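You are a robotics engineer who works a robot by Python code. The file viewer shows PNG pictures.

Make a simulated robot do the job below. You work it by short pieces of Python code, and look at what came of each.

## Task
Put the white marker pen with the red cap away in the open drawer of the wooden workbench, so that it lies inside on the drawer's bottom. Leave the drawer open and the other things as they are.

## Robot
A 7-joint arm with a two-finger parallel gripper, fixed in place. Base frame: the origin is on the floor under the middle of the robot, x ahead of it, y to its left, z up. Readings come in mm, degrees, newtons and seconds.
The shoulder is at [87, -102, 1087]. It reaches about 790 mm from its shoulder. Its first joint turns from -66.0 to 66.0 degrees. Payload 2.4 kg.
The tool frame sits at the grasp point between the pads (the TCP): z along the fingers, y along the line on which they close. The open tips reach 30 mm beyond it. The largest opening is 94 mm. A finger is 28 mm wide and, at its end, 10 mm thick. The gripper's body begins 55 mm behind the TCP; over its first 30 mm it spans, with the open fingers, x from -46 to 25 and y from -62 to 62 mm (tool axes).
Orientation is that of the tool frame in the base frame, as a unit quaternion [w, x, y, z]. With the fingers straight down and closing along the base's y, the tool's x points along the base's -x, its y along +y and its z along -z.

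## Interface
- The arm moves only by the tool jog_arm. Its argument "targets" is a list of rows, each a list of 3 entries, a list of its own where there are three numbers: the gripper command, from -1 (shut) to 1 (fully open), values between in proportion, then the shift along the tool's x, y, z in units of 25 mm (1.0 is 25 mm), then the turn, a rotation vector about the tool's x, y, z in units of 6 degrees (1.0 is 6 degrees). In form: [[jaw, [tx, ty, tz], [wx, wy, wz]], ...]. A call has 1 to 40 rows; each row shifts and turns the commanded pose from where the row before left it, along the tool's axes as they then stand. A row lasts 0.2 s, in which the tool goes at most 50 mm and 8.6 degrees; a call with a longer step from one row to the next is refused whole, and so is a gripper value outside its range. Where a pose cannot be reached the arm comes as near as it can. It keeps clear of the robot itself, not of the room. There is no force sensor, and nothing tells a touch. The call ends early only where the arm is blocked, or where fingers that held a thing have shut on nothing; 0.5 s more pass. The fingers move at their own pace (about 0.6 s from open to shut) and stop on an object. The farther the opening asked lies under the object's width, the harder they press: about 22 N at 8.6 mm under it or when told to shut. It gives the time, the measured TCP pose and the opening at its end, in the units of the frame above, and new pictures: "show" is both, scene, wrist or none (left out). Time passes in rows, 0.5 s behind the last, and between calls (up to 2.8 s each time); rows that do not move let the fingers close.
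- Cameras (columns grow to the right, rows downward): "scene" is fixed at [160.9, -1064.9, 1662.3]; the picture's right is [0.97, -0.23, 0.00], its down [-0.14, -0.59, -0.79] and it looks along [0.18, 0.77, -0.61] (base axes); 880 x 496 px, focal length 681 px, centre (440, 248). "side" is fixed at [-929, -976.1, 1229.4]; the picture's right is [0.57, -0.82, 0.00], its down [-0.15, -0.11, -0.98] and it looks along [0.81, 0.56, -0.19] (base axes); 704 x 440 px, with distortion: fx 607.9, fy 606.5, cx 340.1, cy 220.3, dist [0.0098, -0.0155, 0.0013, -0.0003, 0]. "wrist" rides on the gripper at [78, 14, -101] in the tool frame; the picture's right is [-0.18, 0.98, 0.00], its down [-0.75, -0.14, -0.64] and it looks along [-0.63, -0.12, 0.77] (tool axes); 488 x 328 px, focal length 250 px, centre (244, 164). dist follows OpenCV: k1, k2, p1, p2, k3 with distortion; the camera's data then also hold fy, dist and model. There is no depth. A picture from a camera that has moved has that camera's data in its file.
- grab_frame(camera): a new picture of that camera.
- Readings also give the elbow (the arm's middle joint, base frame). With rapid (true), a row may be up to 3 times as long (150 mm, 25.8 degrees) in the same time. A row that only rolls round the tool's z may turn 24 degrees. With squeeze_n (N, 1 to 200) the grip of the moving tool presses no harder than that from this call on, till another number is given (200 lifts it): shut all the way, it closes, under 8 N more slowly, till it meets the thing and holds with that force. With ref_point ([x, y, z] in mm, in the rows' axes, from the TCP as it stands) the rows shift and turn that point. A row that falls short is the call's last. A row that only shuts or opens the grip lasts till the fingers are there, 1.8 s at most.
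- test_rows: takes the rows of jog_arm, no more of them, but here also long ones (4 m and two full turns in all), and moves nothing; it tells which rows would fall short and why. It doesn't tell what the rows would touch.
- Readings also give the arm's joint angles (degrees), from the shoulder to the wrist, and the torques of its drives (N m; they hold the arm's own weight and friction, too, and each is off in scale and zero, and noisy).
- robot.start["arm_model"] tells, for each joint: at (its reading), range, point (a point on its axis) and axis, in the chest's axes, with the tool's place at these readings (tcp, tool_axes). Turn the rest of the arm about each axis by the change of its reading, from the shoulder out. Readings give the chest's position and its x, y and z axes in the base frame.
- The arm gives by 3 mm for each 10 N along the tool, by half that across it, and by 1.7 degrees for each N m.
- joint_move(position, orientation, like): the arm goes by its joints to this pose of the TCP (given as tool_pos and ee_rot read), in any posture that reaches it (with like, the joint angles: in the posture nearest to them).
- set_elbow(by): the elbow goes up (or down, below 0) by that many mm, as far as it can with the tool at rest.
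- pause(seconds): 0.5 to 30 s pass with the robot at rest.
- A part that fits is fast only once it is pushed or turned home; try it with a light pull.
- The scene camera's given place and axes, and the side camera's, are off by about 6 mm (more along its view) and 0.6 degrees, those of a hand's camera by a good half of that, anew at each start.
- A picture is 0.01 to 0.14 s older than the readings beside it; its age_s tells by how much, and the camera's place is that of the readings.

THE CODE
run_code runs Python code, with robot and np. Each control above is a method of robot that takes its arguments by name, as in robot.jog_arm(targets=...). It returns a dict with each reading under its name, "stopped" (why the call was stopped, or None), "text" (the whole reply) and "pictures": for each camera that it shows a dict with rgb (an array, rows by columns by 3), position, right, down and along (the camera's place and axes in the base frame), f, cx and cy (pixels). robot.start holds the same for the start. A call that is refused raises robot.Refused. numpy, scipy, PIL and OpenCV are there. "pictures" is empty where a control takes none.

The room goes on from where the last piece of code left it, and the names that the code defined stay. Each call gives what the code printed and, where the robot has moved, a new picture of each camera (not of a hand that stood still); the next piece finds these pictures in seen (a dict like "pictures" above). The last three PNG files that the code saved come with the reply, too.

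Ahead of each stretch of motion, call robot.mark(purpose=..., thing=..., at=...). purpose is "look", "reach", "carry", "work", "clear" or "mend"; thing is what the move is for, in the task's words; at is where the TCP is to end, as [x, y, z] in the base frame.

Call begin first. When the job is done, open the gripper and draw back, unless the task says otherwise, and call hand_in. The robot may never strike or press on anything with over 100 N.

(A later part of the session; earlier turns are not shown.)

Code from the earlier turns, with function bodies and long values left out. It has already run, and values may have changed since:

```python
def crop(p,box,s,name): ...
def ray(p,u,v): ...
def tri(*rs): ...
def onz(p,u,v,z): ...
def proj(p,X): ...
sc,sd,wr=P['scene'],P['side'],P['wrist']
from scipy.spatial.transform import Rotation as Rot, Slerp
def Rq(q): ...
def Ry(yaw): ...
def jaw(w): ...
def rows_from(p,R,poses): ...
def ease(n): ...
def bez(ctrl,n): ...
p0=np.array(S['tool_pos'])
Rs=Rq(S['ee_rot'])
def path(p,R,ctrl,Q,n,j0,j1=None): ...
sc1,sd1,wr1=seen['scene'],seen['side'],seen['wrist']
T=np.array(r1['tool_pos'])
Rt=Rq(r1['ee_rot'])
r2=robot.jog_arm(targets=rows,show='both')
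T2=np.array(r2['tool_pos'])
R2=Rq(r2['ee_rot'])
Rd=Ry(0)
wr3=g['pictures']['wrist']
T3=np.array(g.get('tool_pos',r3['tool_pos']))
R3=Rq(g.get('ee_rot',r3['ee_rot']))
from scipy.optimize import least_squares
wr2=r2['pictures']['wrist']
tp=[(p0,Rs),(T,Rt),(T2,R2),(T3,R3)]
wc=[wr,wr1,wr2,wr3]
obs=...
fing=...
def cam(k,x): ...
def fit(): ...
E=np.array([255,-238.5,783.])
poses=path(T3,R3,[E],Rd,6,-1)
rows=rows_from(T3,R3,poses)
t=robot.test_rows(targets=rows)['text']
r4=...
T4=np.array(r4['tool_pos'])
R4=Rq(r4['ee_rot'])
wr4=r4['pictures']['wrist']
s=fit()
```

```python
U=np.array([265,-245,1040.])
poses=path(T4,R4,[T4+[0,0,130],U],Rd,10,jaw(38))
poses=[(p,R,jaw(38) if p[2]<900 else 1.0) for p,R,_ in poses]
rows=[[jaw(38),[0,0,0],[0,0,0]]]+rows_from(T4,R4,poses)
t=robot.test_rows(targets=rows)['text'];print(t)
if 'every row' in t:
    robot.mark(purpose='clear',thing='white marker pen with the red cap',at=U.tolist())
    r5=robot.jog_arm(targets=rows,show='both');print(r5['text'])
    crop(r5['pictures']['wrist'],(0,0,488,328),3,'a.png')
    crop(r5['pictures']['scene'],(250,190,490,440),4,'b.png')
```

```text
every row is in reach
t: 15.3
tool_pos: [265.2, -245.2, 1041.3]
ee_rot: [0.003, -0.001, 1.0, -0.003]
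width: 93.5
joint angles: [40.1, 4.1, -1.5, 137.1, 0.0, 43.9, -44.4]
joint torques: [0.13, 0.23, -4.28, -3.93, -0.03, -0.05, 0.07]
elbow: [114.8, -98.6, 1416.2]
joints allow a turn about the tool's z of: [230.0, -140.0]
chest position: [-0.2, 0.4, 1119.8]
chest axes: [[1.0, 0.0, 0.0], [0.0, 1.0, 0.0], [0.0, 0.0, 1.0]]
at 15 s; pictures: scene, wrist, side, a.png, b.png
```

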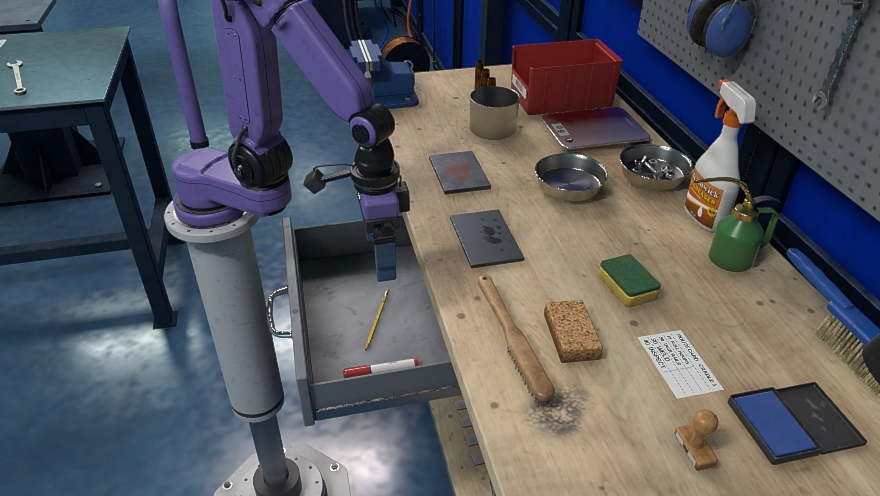

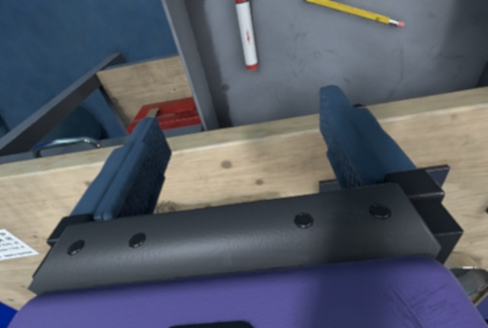

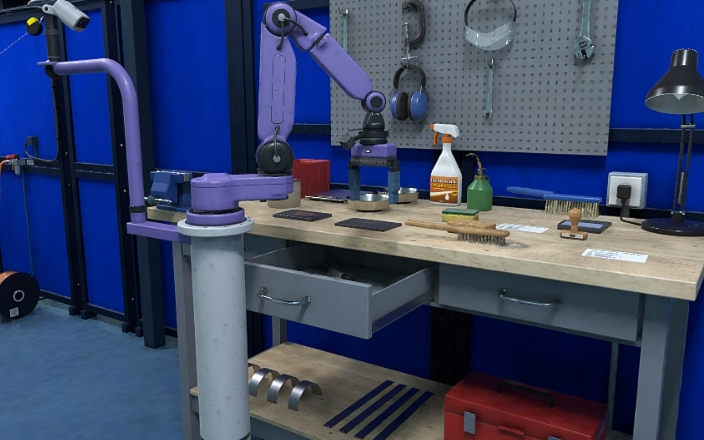

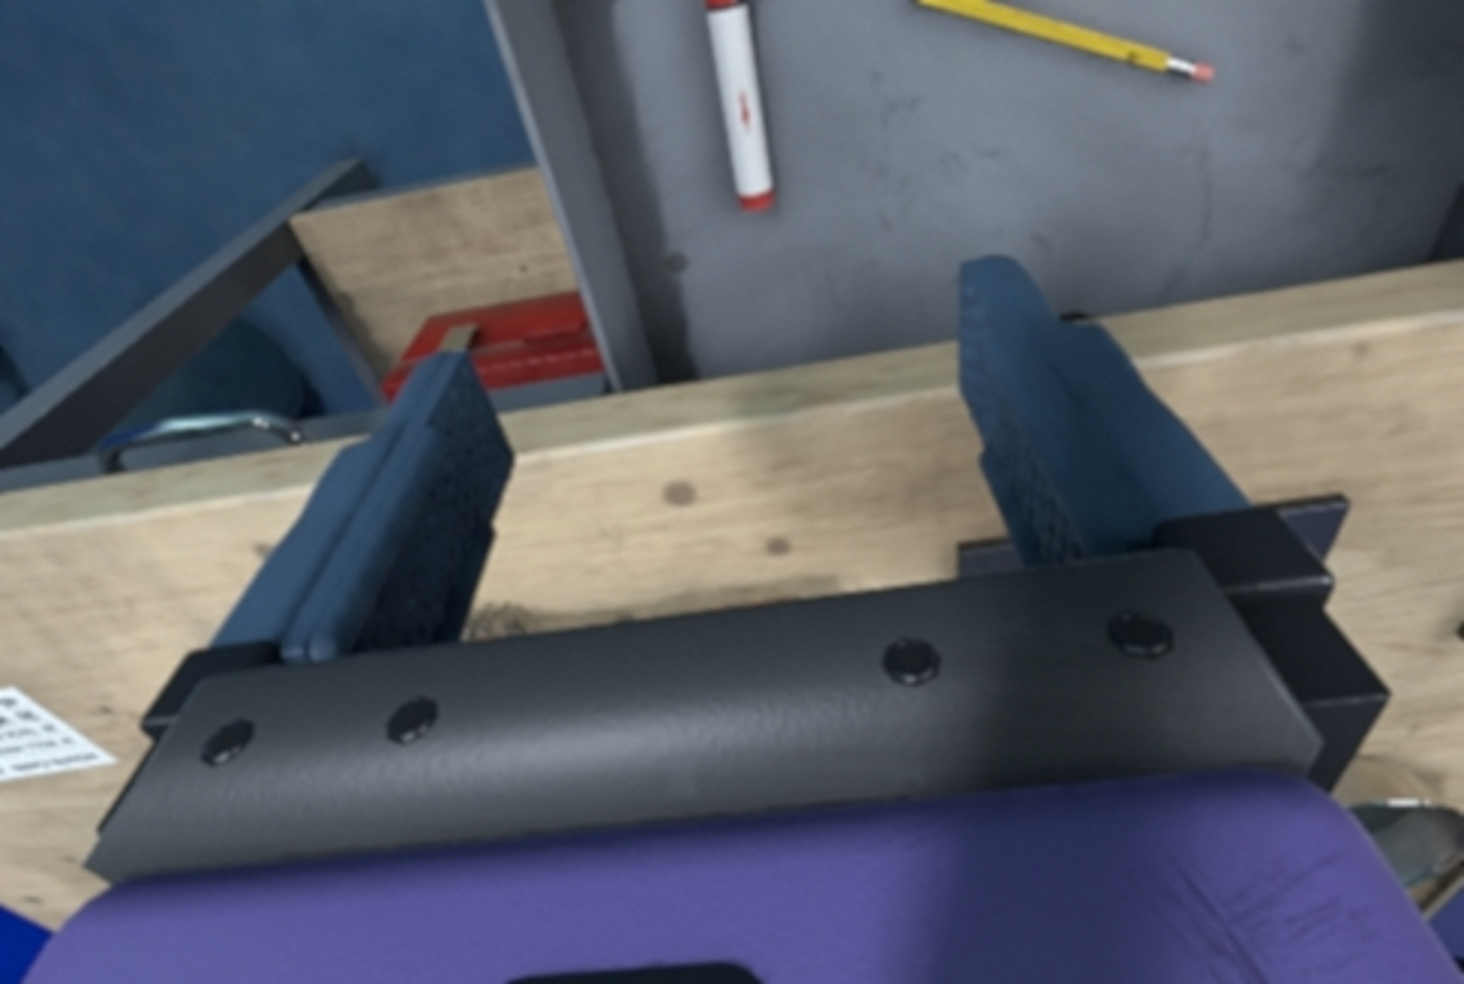

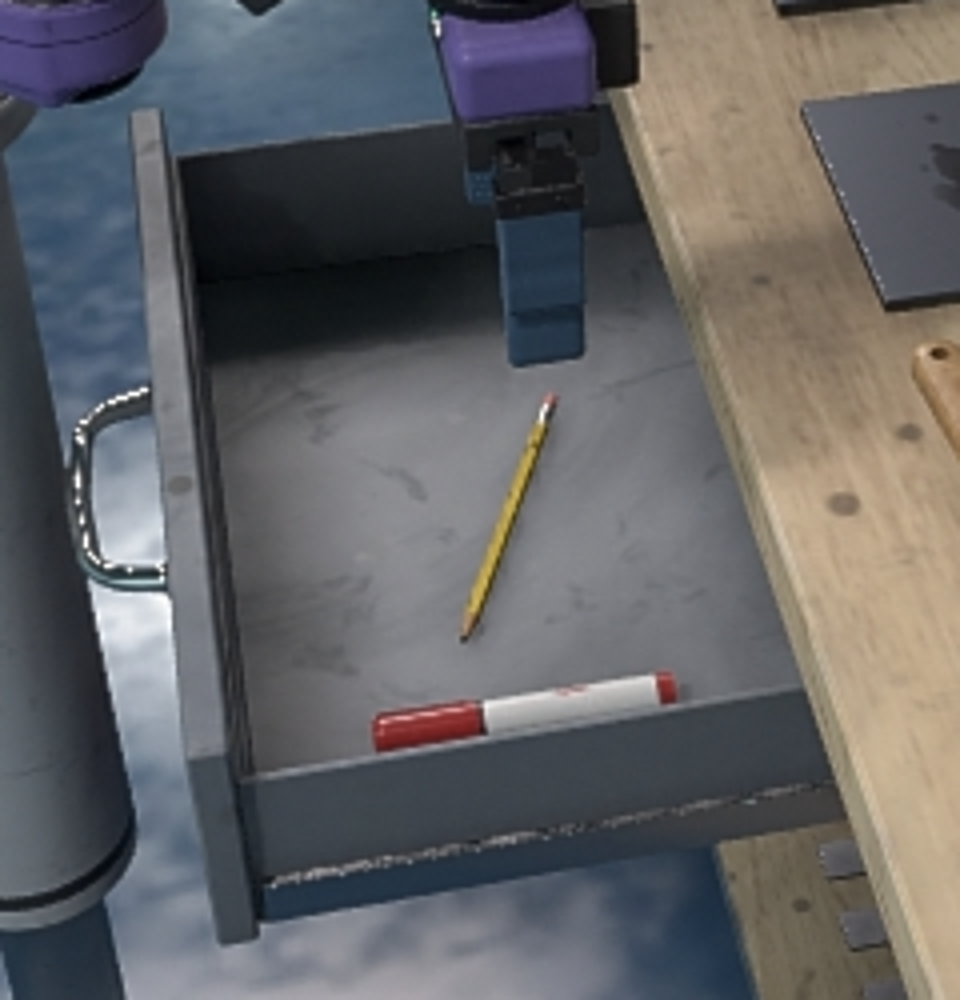

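Request:
hand_in()

```text
Handed in.
```

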